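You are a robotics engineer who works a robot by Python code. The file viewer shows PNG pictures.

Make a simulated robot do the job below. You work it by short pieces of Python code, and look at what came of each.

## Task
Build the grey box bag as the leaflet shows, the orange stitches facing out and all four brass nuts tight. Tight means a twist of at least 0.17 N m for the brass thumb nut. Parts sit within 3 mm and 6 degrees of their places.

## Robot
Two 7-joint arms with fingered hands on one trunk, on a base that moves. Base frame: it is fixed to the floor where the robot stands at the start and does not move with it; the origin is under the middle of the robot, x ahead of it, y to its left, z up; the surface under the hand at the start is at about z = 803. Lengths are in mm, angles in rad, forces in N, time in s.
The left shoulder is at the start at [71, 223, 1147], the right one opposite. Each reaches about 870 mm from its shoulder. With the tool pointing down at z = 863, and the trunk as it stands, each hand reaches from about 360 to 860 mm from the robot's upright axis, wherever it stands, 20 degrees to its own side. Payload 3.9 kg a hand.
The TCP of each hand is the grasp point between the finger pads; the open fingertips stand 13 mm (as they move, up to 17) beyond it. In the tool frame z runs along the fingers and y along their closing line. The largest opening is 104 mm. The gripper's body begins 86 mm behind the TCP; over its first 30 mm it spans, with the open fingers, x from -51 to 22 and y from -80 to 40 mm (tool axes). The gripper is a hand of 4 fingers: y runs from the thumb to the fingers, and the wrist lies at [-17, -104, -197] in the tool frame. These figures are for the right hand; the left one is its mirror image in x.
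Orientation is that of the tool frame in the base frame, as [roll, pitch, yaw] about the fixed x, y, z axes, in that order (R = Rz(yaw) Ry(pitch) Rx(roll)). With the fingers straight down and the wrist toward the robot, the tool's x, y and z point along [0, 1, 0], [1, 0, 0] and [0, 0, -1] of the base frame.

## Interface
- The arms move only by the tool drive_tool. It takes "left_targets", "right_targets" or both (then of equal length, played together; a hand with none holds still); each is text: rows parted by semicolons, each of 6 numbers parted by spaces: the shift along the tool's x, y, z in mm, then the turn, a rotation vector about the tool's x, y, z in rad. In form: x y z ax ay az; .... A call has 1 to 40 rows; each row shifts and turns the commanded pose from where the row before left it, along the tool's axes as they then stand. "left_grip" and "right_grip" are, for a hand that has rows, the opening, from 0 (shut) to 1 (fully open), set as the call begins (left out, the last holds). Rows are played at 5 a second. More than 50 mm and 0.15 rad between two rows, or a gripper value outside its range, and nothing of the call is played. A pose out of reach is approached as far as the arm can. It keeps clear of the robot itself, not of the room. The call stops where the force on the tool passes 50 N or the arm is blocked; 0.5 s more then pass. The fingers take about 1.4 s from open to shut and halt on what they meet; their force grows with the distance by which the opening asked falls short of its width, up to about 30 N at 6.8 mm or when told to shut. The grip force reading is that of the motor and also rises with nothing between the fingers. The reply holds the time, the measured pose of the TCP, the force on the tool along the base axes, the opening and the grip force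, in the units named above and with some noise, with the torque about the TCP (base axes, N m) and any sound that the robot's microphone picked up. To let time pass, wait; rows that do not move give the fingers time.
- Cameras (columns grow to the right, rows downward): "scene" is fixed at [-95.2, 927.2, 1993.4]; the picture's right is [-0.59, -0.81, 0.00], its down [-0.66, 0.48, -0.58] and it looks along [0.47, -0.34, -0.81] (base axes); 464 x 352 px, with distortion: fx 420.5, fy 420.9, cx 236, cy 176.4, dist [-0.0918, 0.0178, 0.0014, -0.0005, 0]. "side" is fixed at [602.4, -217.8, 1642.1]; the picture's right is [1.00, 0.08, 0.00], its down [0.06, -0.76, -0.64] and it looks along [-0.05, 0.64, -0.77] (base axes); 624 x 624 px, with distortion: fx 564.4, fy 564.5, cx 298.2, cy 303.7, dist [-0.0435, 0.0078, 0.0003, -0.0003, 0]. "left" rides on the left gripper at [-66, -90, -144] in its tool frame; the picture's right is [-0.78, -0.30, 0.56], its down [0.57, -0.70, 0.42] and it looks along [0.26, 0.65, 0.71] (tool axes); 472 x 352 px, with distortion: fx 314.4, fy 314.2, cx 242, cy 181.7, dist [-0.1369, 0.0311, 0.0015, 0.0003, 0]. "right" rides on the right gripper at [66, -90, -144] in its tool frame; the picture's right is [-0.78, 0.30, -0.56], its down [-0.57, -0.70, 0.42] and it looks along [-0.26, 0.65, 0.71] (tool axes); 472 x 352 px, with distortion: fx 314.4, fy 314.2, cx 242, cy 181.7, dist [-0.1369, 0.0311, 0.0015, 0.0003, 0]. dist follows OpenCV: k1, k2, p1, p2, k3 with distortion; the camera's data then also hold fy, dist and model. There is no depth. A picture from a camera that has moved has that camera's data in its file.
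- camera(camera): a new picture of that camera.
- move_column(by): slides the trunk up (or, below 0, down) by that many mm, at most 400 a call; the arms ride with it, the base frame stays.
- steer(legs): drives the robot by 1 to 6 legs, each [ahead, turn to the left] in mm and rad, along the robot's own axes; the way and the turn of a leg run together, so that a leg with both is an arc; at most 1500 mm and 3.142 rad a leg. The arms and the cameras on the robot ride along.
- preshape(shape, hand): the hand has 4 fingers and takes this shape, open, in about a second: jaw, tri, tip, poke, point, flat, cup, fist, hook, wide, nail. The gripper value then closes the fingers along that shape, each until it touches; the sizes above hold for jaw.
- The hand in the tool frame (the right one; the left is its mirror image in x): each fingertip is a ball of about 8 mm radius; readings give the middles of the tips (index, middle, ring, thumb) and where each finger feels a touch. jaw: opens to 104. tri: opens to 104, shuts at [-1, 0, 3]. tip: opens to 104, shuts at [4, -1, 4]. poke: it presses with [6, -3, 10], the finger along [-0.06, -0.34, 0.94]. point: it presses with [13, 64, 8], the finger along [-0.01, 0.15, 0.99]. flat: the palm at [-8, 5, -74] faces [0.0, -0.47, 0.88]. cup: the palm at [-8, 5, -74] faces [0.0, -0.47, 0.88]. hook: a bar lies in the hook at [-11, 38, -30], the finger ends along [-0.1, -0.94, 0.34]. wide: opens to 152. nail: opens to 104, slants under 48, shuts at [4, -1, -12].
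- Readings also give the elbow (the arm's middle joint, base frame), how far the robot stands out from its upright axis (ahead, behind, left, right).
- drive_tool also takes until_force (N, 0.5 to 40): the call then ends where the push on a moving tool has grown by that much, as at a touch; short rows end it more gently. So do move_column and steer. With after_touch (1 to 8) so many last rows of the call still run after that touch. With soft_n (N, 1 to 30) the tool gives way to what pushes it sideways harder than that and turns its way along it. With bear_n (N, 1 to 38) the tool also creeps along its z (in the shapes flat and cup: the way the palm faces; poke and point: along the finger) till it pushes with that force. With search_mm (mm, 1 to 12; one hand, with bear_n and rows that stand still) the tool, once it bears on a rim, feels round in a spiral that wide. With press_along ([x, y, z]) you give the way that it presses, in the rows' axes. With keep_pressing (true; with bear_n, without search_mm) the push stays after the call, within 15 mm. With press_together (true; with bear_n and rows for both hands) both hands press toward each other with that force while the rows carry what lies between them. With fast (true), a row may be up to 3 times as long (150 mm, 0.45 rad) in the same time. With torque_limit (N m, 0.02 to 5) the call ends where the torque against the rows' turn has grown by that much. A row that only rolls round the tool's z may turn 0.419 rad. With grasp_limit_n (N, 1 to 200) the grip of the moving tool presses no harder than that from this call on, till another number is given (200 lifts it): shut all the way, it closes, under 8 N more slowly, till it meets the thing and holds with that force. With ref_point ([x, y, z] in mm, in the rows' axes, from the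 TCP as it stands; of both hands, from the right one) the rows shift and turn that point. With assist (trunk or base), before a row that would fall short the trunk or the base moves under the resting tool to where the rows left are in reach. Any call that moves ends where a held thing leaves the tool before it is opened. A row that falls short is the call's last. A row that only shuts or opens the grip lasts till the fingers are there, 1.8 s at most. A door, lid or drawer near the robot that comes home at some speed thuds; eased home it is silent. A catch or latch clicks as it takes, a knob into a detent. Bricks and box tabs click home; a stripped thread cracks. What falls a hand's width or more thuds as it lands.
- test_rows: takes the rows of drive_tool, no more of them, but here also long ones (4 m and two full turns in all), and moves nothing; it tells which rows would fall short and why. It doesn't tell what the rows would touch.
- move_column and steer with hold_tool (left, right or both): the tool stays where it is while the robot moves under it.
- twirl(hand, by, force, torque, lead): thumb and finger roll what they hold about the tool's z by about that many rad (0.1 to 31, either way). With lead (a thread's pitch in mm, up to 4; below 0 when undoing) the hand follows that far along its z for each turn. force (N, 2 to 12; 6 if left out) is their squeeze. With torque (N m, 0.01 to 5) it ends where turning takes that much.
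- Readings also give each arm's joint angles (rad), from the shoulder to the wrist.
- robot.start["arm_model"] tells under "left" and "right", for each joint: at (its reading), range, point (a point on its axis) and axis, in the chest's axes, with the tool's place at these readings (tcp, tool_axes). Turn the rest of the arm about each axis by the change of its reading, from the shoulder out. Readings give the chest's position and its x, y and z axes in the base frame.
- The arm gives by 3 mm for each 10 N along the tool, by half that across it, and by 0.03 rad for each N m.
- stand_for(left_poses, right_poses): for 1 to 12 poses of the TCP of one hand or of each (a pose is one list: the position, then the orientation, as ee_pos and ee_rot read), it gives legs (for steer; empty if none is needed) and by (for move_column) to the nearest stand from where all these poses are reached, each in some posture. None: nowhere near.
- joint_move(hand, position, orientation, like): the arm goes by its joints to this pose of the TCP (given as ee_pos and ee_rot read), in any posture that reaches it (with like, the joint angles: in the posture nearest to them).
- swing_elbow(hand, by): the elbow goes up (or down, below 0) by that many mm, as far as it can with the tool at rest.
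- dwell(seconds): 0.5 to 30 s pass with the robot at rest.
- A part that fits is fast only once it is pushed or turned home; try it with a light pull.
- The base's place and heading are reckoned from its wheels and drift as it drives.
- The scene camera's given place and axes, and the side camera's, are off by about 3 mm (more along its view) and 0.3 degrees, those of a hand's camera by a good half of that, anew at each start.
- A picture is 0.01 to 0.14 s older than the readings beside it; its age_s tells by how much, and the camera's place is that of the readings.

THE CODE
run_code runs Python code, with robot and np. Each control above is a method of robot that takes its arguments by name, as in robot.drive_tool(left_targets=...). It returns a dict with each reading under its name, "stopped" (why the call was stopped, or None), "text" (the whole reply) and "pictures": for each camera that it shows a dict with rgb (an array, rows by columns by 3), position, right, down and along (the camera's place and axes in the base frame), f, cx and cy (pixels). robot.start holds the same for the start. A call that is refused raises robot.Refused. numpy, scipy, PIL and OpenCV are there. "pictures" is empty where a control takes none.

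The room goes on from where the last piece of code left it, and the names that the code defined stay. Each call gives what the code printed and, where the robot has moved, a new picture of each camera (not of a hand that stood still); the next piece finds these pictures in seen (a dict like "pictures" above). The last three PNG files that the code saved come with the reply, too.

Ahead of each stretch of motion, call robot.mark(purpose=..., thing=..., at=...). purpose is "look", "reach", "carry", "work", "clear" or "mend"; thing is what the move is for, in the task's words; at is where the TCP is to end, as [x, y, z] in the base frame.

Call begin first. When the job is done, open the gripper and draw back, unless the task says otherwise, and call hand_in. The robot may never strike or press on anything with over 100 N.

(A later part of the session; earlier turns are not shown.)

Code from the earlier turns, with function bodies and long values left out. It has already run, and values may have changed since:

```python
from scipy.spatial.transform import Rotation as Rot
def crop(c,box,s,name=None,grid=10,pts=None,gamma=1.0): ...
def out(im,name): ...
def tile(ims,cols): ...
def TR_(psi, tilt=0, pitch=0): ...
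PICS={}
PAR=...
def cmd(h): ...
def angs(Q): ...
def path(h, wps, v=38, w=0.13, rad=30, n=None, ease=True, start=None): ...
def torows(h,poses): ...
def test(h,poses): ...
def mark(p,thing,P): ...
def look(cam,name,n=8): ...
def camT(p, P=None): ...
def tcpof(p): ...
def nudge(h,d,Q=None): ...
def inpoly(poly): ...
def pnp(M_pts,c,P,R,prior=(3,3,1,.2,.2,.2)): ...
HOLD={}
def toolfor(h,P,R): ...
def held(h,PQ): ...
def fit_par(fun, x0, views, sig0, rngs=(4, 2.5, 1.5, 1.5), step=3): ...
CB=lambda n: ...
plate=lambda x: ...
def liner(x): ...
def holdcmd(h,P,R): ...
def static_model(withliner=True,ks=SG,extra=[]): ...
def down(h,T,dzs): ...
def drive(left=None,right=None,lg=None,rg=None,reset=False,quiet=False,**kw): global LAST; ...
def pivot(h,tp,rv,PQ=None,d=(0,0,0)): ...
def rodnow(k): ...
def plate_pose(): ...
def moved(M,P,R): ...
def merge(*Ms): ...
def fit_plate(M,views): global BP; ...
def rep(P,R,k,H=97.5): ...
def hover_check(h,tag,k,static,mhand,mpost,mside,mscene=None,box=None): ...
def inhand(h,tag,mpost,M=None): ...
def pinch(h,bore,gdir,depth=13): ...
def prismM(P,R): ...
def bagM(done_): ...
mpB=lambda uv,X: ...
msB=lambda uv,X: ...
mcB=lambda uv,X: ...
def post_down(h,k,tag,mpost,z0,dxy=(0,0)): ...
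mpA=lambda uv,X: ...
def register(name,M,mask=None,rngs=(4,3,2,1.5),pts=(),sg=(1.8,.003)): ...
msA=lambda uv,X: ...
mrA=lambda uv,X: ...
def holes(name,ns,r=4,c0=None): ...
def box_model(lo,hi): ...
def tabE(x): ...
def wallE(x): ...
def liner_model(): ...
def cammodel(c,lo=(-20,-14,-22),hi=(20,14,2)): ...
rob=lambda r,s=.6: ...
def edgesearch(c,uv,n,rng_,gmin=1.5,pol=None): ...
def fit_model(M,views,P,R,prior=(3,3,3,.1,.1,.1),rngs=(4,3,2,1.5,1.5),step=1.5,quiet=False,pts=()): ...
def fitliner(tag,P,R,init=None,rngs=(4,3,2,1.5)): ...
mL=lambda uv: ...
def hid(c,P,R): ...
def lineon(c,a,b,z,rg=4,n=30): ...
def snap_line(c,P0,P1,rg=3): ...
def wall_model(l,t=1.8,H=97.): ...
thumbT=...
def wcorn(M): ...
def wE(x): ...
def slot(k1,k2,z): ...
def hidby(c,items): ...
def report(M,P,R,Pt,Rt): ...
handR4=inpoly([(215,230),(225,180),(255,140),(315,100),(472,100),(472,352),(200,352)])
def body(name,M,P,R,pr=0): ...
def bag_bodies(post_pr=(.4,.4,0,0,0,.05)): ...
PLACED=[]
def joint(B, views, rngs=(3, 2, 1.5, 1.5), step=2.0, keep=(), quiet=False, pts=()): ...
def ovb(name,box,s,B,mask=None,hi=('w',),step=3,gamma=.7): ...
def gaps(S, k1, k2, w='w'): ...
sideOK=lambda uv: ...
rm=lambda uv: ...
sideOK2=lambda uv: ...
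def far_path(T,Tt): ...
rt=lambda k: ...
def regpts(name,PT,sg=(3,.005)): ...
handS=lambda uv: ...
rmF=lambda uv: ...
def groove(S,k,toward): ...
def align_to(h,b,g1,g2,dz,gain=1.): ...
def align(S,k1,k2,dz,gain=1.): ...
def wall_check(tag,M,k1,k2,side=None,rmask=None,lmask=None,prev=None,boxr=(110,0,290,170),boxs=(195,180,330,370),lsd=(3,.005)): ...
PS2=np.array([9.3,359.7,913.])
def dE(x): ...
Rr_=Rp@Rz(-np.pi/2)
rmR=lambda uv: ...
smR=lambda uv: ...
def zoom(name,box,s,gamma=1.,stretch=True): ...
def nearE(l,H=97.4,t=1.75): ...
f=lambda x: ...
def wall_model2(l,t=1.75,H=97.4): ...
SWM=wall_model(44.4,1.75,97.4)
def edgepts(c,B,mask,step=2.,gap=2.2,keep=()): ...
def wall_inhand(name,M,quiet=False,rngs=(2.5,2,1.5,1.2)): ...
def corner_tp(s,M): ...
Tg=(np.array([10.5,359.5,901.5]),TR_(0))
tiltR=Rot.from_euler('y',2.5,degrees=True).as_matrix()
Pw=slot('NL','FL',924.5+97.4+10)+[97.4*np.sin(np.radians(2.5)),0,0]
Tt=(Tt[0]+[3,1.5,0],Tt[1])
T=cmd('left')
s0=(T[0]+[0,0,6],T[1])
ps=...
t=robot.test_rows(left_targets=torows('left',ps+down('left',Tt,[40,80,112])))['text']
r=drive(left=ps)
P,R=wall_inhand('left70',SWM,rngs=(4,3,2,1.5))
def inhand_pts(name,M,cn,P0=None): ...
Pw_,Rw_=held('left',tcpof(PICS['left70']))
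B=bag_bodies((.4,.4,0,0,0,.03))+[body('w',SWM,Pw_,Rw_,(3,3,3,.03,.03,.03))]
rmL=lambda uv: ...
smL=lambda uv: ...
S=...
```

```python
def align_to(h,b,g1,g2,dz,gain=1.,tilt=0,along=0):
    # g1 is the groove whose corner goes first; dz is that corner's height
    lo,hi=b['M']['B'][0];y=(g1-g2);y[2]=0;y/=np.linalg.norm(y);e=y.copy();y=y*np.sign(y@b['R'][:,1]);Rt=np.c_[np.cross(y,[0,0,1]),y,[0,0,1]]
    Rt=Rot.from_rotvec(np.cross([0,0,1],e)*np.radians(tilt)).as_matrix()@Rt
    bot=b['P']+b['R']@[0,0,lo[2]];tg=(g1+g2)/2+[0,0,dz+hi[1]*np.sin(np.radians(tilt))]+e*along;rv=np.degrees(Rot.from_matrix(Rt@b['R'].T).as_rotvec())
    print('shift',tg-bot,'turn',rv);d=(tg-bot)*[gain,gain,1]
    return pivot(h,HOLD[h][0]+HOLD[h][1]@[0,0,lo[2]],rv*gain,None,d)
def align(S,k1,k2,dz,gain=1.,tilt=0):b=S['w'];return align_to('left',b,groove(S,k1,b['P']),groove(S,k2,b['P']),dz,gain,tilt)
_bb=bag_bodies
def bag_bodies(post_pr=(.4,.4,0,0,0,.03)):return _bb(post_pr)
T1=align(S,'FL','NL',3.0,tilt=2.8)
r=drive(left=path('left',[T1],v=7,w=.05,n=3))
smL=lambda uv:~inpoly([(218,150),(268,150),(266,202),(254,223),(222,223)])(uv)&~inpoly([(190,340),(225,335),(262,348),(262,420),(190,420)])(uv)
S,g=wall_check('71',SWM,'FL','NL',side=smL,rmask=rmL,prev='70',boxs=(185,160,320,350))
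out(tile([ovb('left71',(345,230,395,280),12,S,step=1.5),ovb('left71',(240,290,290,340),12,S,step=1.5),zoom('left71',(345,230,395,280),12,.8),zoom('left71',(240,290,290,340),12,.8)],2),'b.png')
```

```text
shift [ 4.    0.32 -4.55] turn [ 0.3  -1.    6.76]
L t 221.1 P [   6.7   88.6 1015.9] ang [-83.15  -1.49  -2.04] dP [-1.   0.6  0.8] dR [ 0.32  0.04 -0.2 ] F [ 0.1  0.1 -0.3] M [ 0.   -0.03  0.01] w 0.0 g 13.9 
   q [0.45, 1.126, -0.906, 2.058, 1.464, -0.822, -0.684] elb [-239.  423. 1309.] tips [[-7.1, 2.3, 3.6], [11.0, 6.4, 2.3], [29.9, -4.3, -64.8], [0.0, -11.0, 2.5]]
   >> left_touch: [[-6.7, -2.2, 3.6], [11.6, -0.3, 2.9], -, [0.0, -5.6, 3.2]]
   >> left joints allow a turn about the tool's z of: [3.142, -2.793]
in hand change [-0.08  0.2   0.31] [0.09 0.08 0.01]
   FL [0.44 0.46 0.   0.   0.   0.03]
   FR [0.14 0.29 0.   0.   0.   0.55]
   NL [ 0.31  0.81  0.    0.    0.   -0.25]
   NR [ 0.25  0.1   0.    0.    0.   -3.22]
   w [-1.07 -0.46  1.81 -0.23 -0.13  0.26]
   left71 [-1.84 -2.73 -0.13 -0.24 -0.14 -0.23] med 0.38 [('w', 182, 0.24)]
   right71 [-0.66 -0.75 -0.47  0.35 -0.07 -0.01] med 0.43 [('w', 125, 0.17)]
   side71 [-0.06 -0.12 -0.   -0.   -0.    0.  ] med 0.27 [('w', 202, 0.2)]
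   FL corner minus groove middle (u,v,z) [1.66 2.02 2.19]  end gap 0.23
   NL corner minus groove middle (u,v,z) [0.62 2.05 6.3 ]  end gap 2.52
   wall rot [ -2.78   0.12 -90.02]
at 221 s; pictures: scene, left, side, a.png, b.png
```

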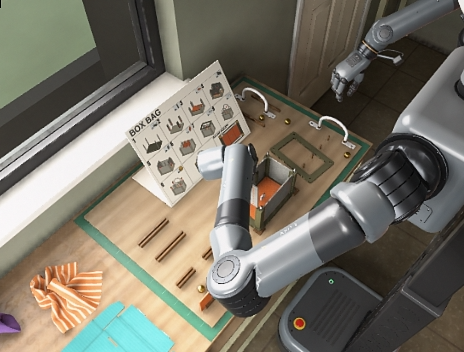

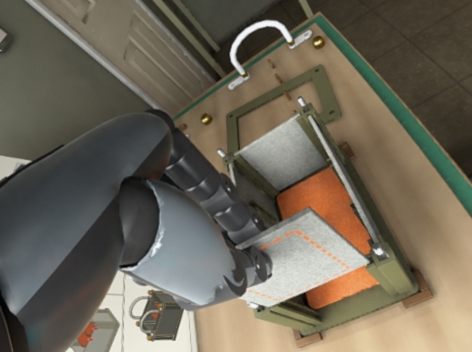

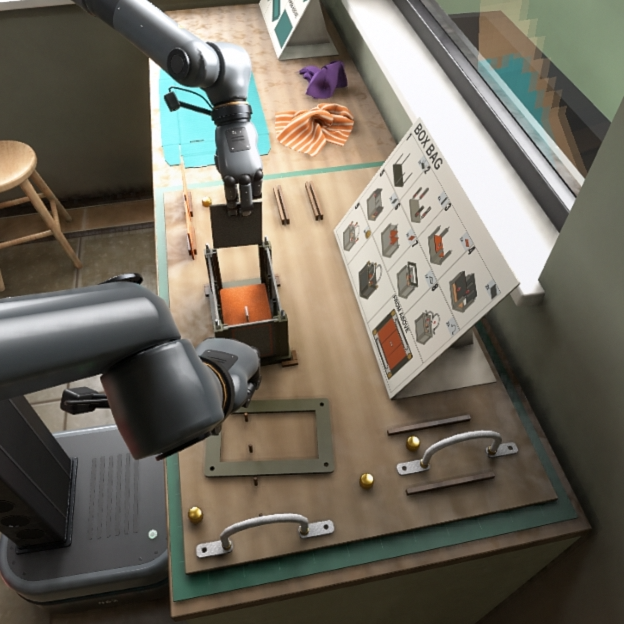

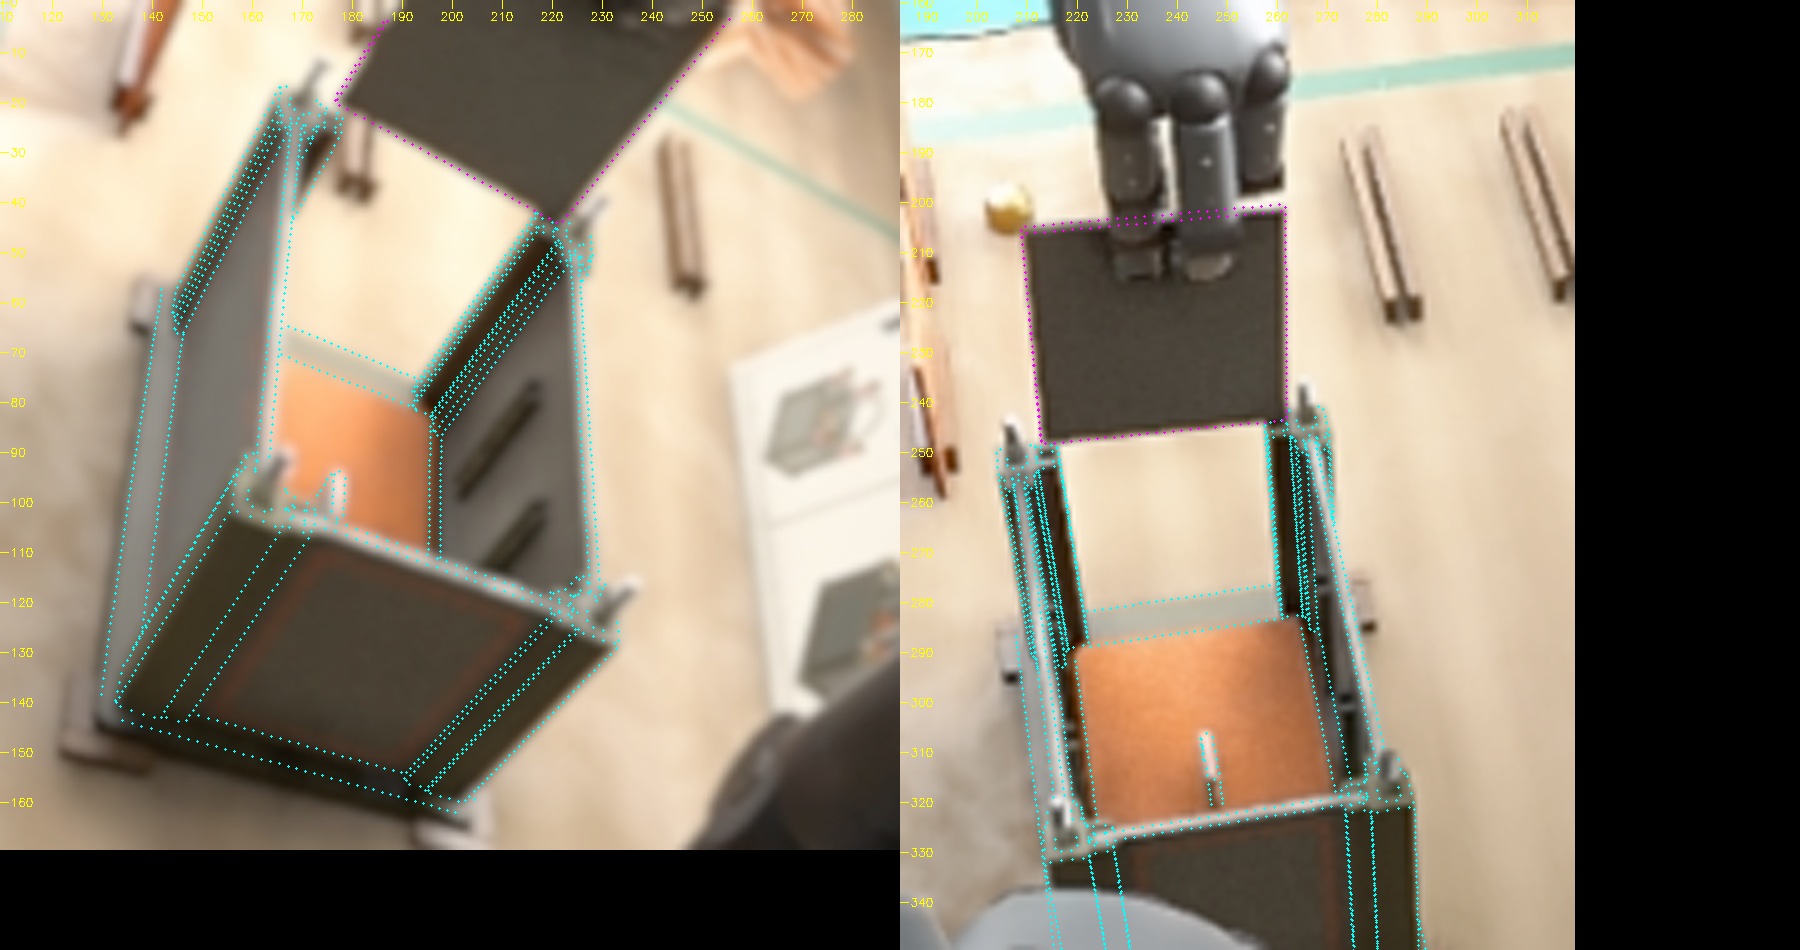

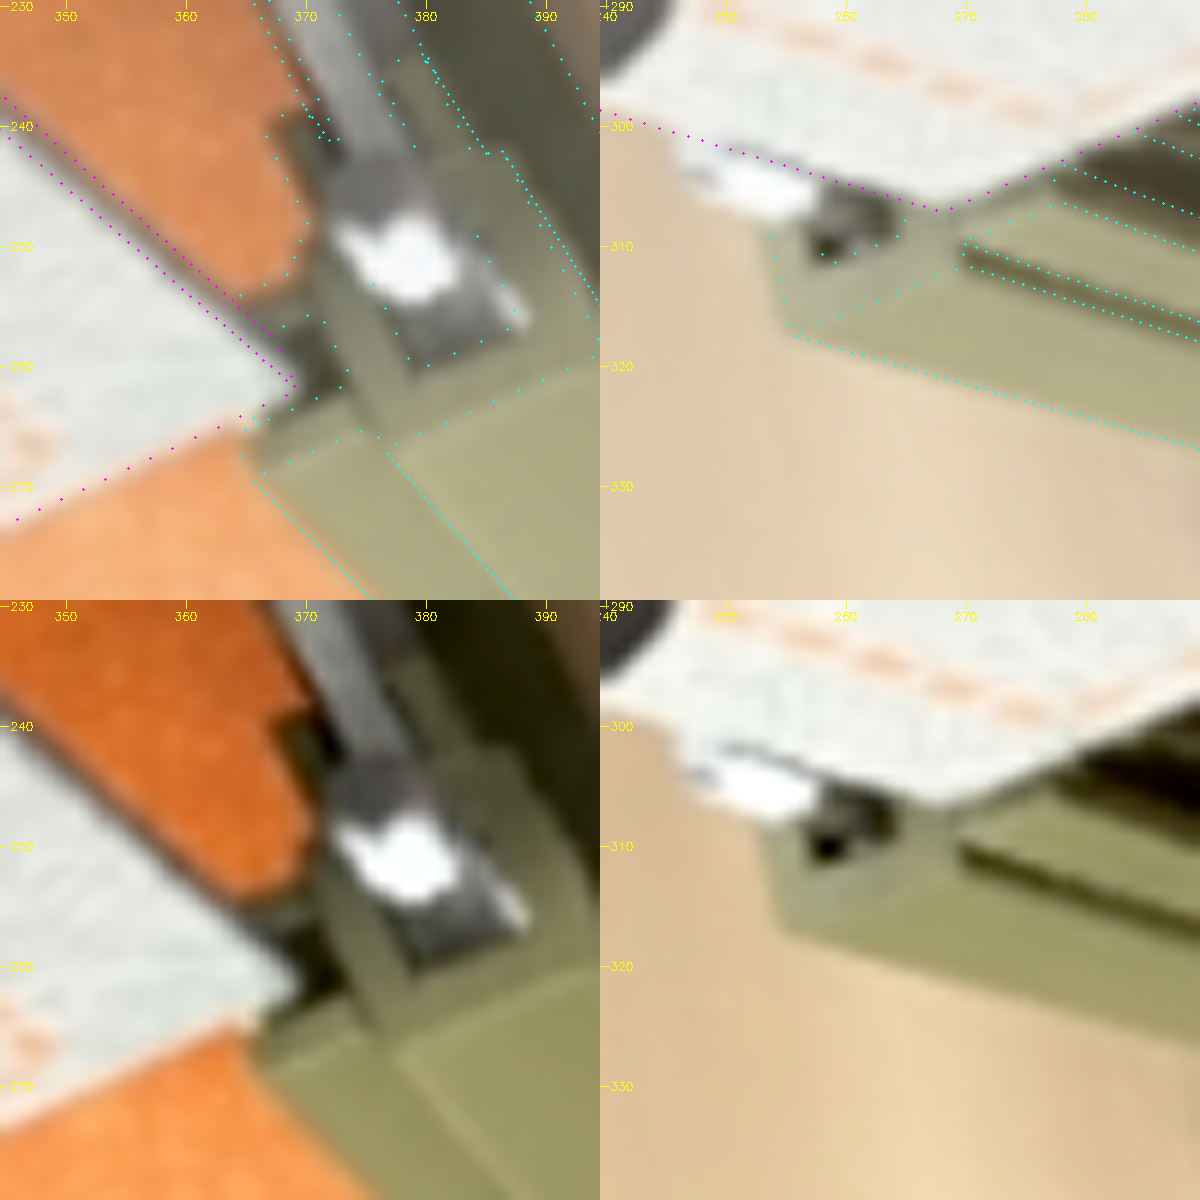

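```python
T=cmd('left');T1=(T[0]+[-1.1,-1.8,0],T[1])
r=drive(left=[(T[0]+[-.7,-1.2,.3],T[1])]+down('left',T1,[0,1.5,3,4.6]),until_force=2)
S,g=wall_check('72',SWM,'FL','NL',side=smL,rmask=rmL,prev='71',boxs=(185,160,320,350))
out(tile([ovb('left72',(345,230,395,280),12,S,step=1.5),ovb('left72',(240,290,290,340),12,S,step=1.5),zoom('left72',(345,230,395,280),12,.8),zoom('left72',(240,290,290,340),12,.8)],2),'b.png')
```

```text
L t 222.5 P [   3.5   86.4 1012.9] ang [-83.21  -1.38  -2.15] dP [-3.   0.1  2.4] dR [ 0.22 -0.09 -0.25] F [-1.   0.9 -0.2] M [0.01 0.02 0.01] w 0.0 g 13.8 
   q [0.447, 1.117, -0.915, 2.054, 1.45, -0.817, -0.681] elb [-240.  423. 1308.] tips [[-7.1, 2.3, 3.6], [11.0, 6.4, 2.3], [29.9, -4.3, -64.8], [0.0, -11.0, 2.5]]
   >> left_touch: [[-6.0, -1.7, 3.5], [12.2, 0.2, 3.1], -, [-0.4, -5.1, 2.8]]
   >> left joints allow a turn about the tool's z of: [3.142, -2.793]
in hand change [-0.27  0.06  0.09] [ 0.1   0.15 -0.69]
   FL [ 0.05 -0.8   0.    0.    0.    0.05]
   FR [-0.02  0.2   0.    0.    0.    0.87]
   NL [ 0.21  0.17  0.    0.    0.   -0.17]
   NR [ 0.13  0.06  0.    0.    0.   -2.74]
   w [ 0.04 -0.5   0.52 -0.12 -0.07 -0.07]
   left72 [-1.13 -4.16 -1.03 -0.17 -0.07 -0.16] med 0.36 [('w', 185, 0.24)]
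   right72 [-0.69 -0.66 -0.39  0.34 -0.   -0.08] med 0.43 [('w', 126, 0.24)]
   side72 [-0.14 -0.17 -0.08 -0.01 -0.    0.01] med 0.27 [('w', 200, 0.14)]
   FL corner minus groove middle (u,v,z) [ 0.53 -0.19 -1.18]  end gap 1.37
   NL corner minus groove middle (u,v,z) [-0.79 -1.1   2.93]  end gap 1.11
   wall rot [ -2.78   0.12 -89.82]
at 222 s; pictures: scene, left, side, a.png, b.png
```

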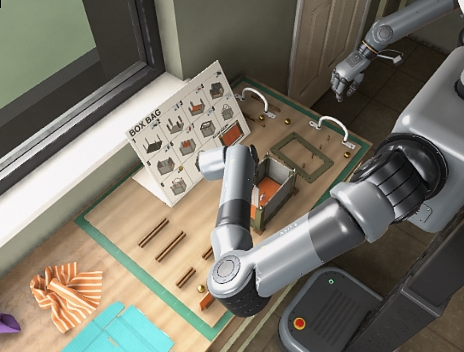

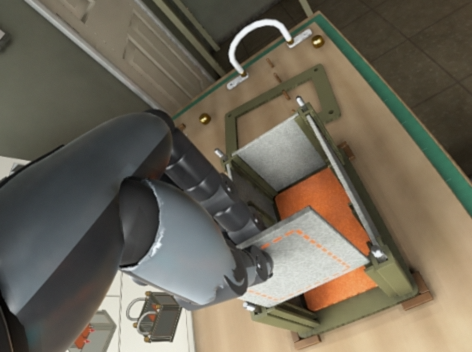

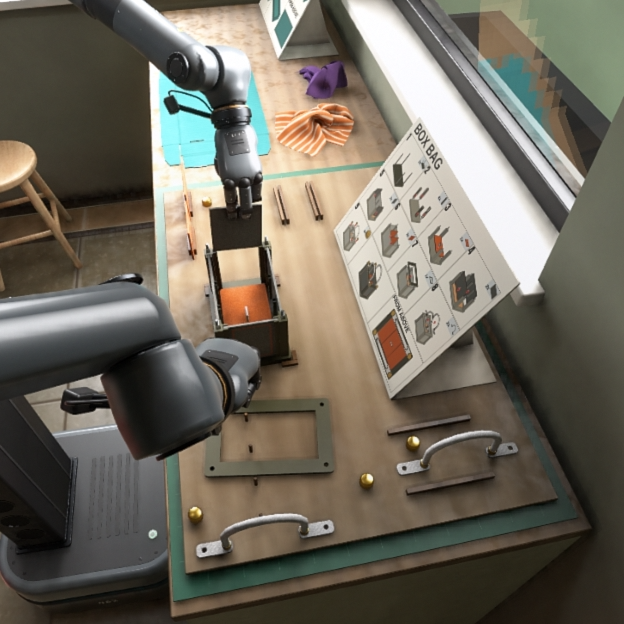

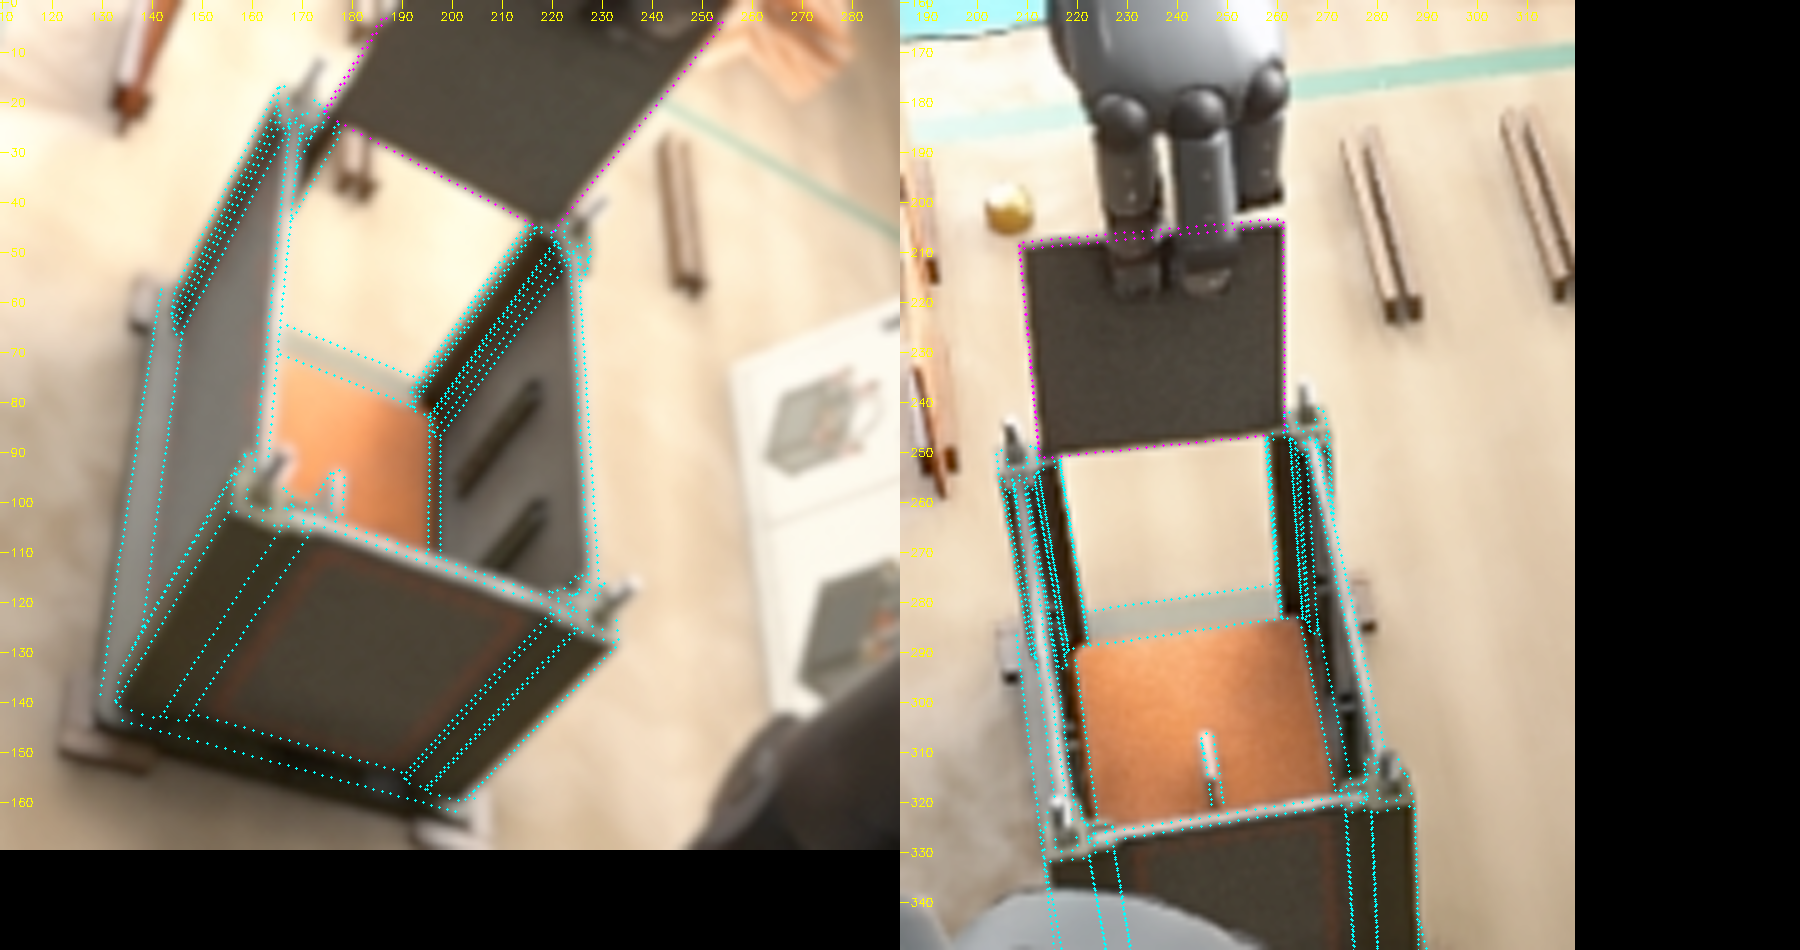

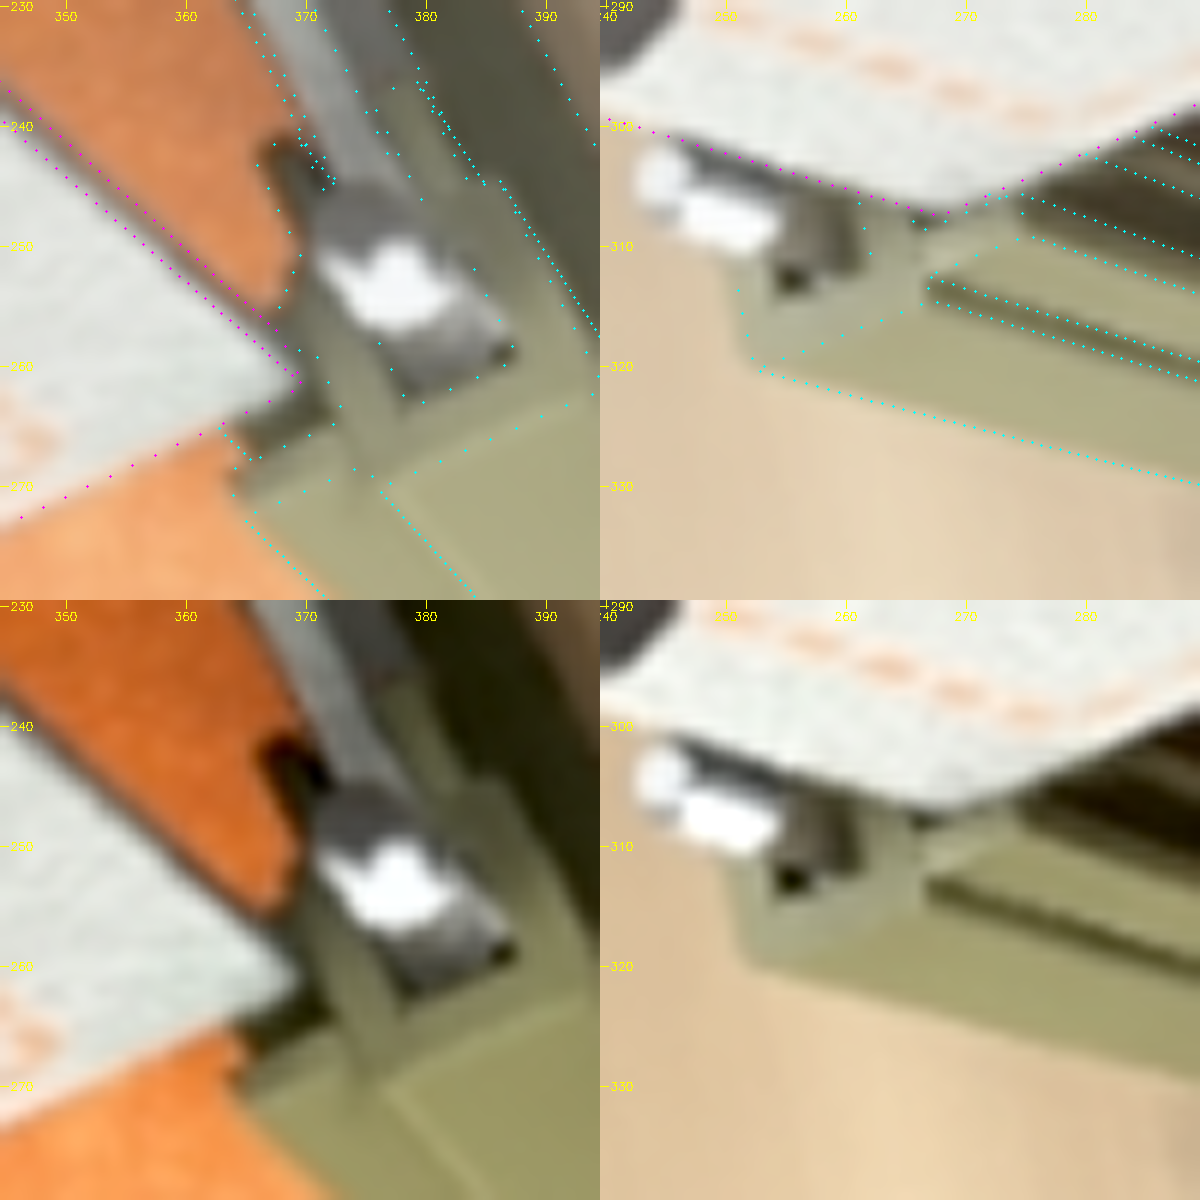

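```python
T=cmd('left');tpF=corner_tp(1,SWM)
ps=[pivot('left',tpF,(0,-a,-w),T,(.2,.1,-z)) for a,w,z in[(0,.5,.8),(.3,.7,1.5),(1.0,.7,2.2),(1.7,.7,3),(2.3,.7,4),(2.8,.7,5.5),(2.8,.7,8)]]
r=drive(left=ps,until_force=2)
S,g=wall_check('73',SWM,'FL','NL',side=smL,rmask=rmL,prev='72',boxs=(185,160,320,350))
out(tile([zoom('left73',(340,225,400,285),10,.8),zoom('left73',(230,280,290,340),10,.8)],2),'b.png')
```

```text
L t 223.6 P [   5.7   86.6 1010.7] ang [-83.85  -1.15  -2.27] dP [-0.8  0.4  0.2] dR [ 0.13 -0.33 -0.88] F [-0.2 -0.1  0.4] M [ 0.01 -0.03 -0.02] w 0.0 g 13.8 
   q [0.449, 1.114, -0.915, 2.049, 1.457, -0.82, -0.7] elb [-235.  422. 1310.] tips [[-7.1, 2.3, 3.6], [11.0, 6.4, 2.3], [29.9, -4.3, -64.8], [0.0, -11.0, 2.5]]
   >> left_touch: [[-6.3, -1.6, 4.0], [11.6, -0.1, 3.3], -, [-0.5, -4.8, 3.6]]
   >> left joints allow a turn about the tool's z of: [3.142, -2.793]
   >> stopped in row 3 (left hand): the force on the tool changed by as much as was asked; the commanded pose now lies on the row's line, as far along as the tool got
in hand change [ 0.19 -0.12 -0.14] [-0.22 -1.1  -0.25]
   FL [-0.12 -0.79  0.    0.    0.   -4.09]
   FR [-0.06  0.17  0.    0.    0.    0.88]
   NL [-0.08  0.11  0.    0.    0.   -0.17]
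   NR [ 0.23  0.16  0.    0.    0.   -2.99]
   w [-0.76  2.69  1.05 -0.27 -0.23 -0.16]
   left73 [-2.16 -2.43 -1.9  -0.2  -0.16 -0.2 ] med 0.4 [('w', 185, 0.17)]
   right73 [-0.5  -0.73 -0.43  0.35 -0.01 -0.05] med 0.46 [('w', 134, 0.24)]
   side73 [-0.11 -0.16 -0.08 -0.01 -0.    0.  ] med 0.26 [('w', 200, 0.14)]
   FL corner minus groove middle (u,v,z) [-0.14 -1.81 -2.69]  end gap 1.93
   NL corner minus groove middle (u,v,z) [-1.24 -1.25  2.76]  end gap 0.66
   wall rot [ -3.68  -0.27 -90.2 ]
at 224 s; pictures: scene, side, a.png, b.png
```

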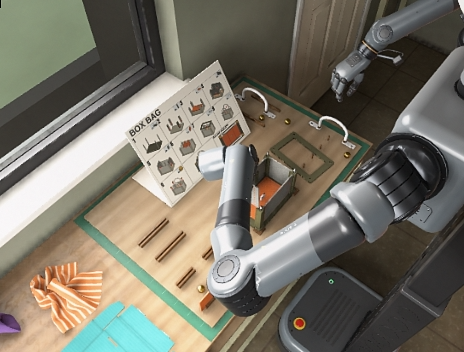

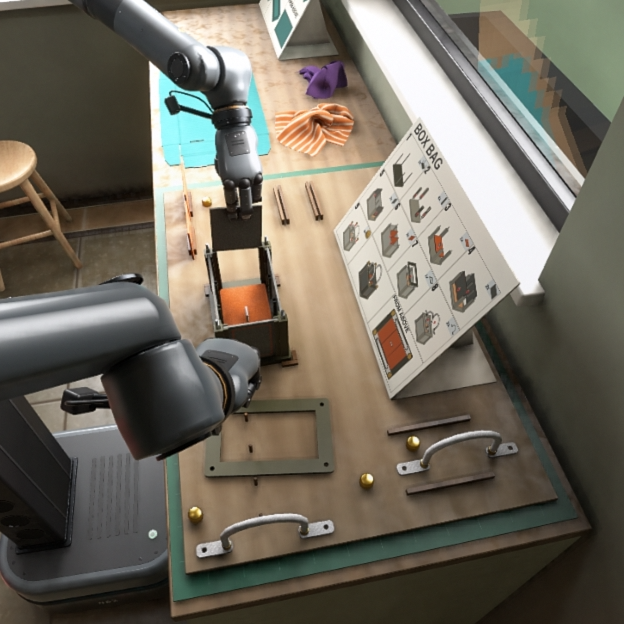

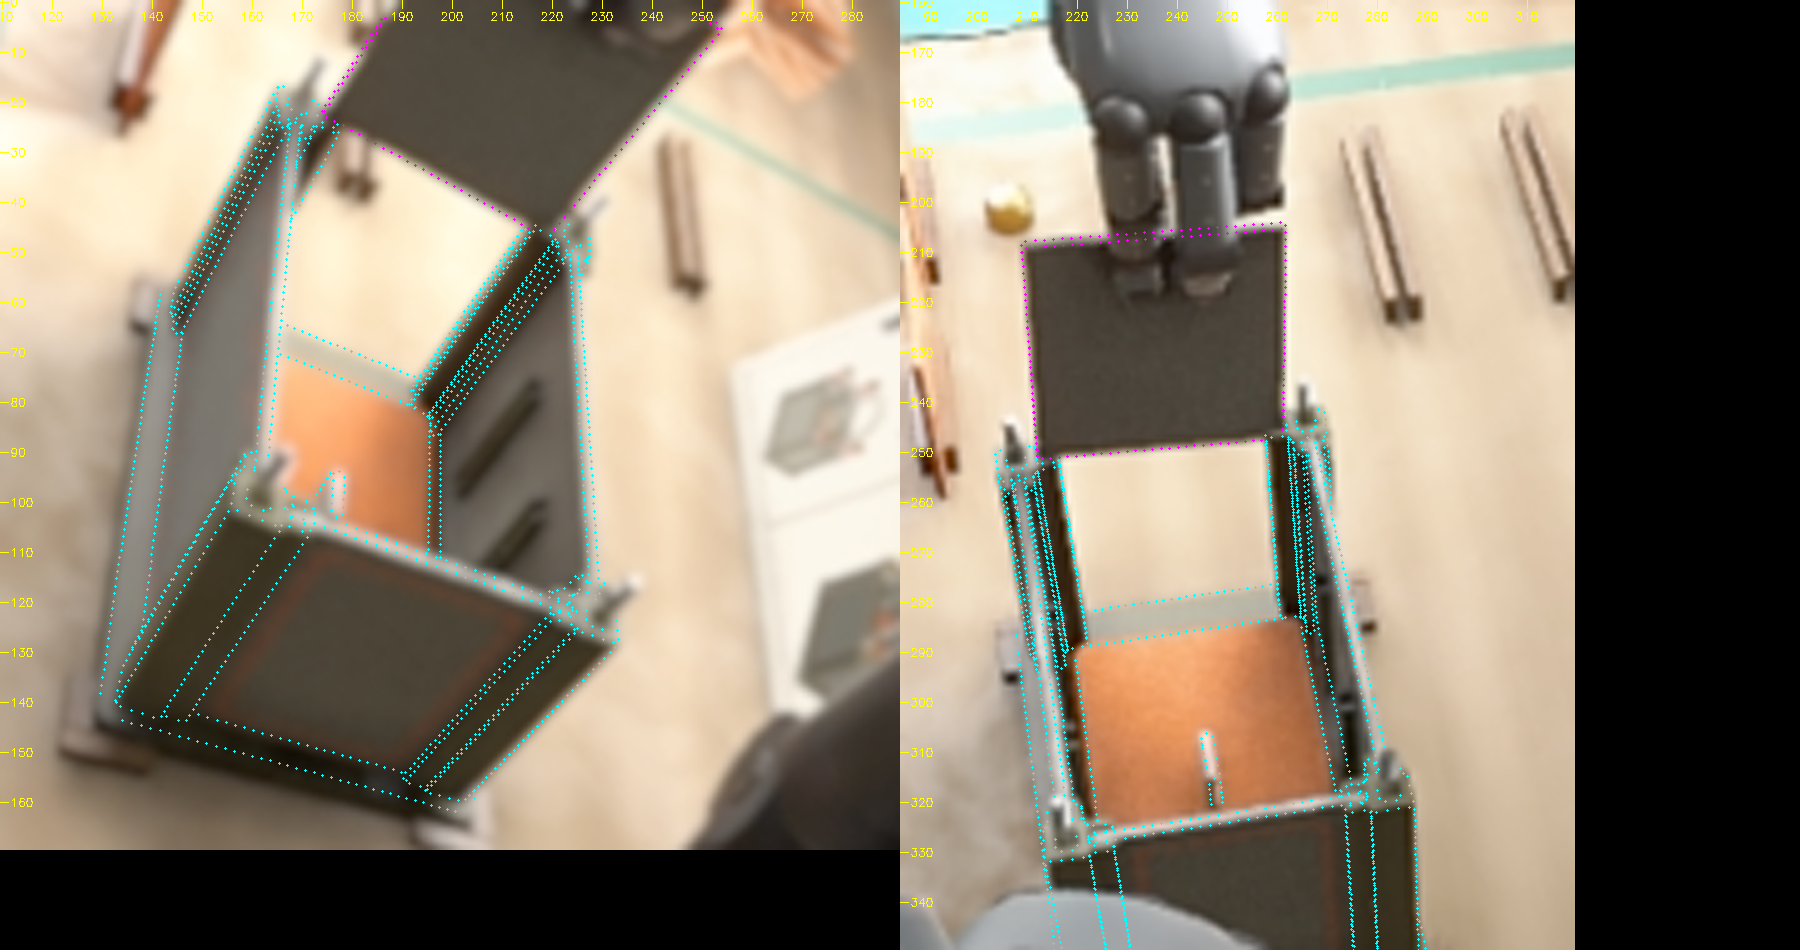

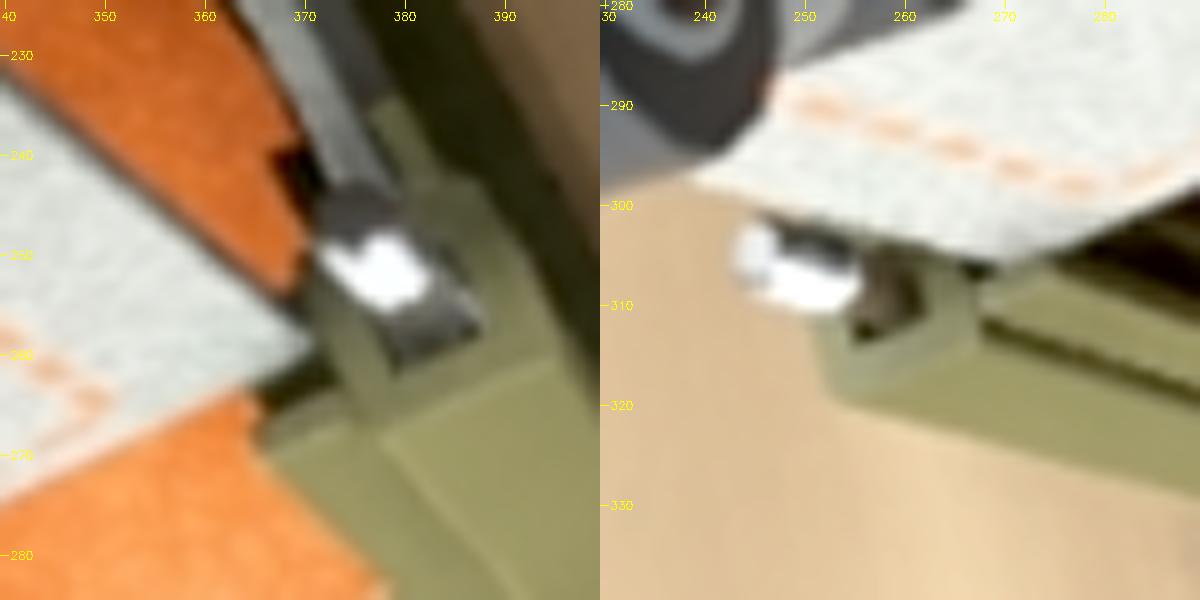

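```python
T=cmd('left');tpF=corner_tp(1,SWM)
ps=[pivot('left',tpF,(0,a,-w),T,(du,dv,0)) for a,w,du,dv in[(1.2,0,0,0),(1.7,.3,.4,.5),(1.7,.5,.6,.9)]]
mark('mend','short grey wall',ps[-1][0])
r=drive(left=ps,until_force=2.5)
S,g=wall_check('74',SWM,'FL','NL',side=smL,rmask=rmL,prev='73',boxs=(185,160,320,350))
out(tile([zoom('left74',(340,225,400,285),10,.8),zoom('left74',(230,280,290,340),10,.8)],2),'b.png')
out(tile([zoom('side73',(200,235,230,265),16,.6),zoom('side74',(200,235,230,265),16,.6),zoom('side73',(248,230,278,260),16,.6),zoom('side74',(248,230,278,260),16,.6)],4),'c.png')
```

```text
L t 224.6 P [   8.1   86.7 1012.5] ang [-84.19  -3.04  -1.98] dP [-1.7 -0.8  0.9] dR [ 0.19 -0.12 -0.8 ] F [ 0.6  0.6 -1. ] M [-0.01 -0.01  0.  ] w 0.0 g 14.5 
   q [0.469, 1.101, -0.908, 2.014, 1.513, -0.859, -0.726] elb [-233.  421. 1308.] tips [[-7.1, 2.3, 3.6], [11.0, 6.4, 2.3], [29.9, -4.3, -64.8], [0.0, -11.0, 2.5]]
   >> left_touch: [[-5.7, -2.3, 4.3], [11.7, 0.1, 2.8], -, [-1.2, -4.8, 3.2]]
   >> left joints allow a turn about the tool's z of: [2.967, -2.793]
in hand change [-0.13  0.15  0.18] [0.15 0.59 0.46]
   FL [-0.1  -0.87  0.    0.    0.    0.92]
   FR [-0.11  0.1   0.    0.    0.    1.53]
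   NL [-0.15 -0.03  0.    0.    0.    0.06]
   NR [ 0.11  0.08  0.    0.    0.   -2.95]
   w [ 0.02 -0.29  1.89 -0.11 -0.26  0.1 ]
   left74 [-1.79 -3.71 -1.57 -0.14 -0.16 -0.07] med 0.4 [('w', 175, 0.22)]
   right74 [-0.81 -0.61 -0.66  0.34 -0.01 -0.09] med 0.46 [('w', 132, 0.26)]
   side74 [-0.14 -0.17 -0.05 -0.01 -0.    0.01] med 0.28 [('w', 203, 0.16)]
   FL corner minus groove middle (u,v,z) [ 1.24  0.95 -2.18]  end gap 0.65
   NL corner minus groove middle (u,v,z) [0.33 1.73 4.78]  end gap 2.24
   wall rot [ -4.71  -0.05 -91.01]
at 225 s; pictures: scene, left, side, a.png, b.png, c.png
```

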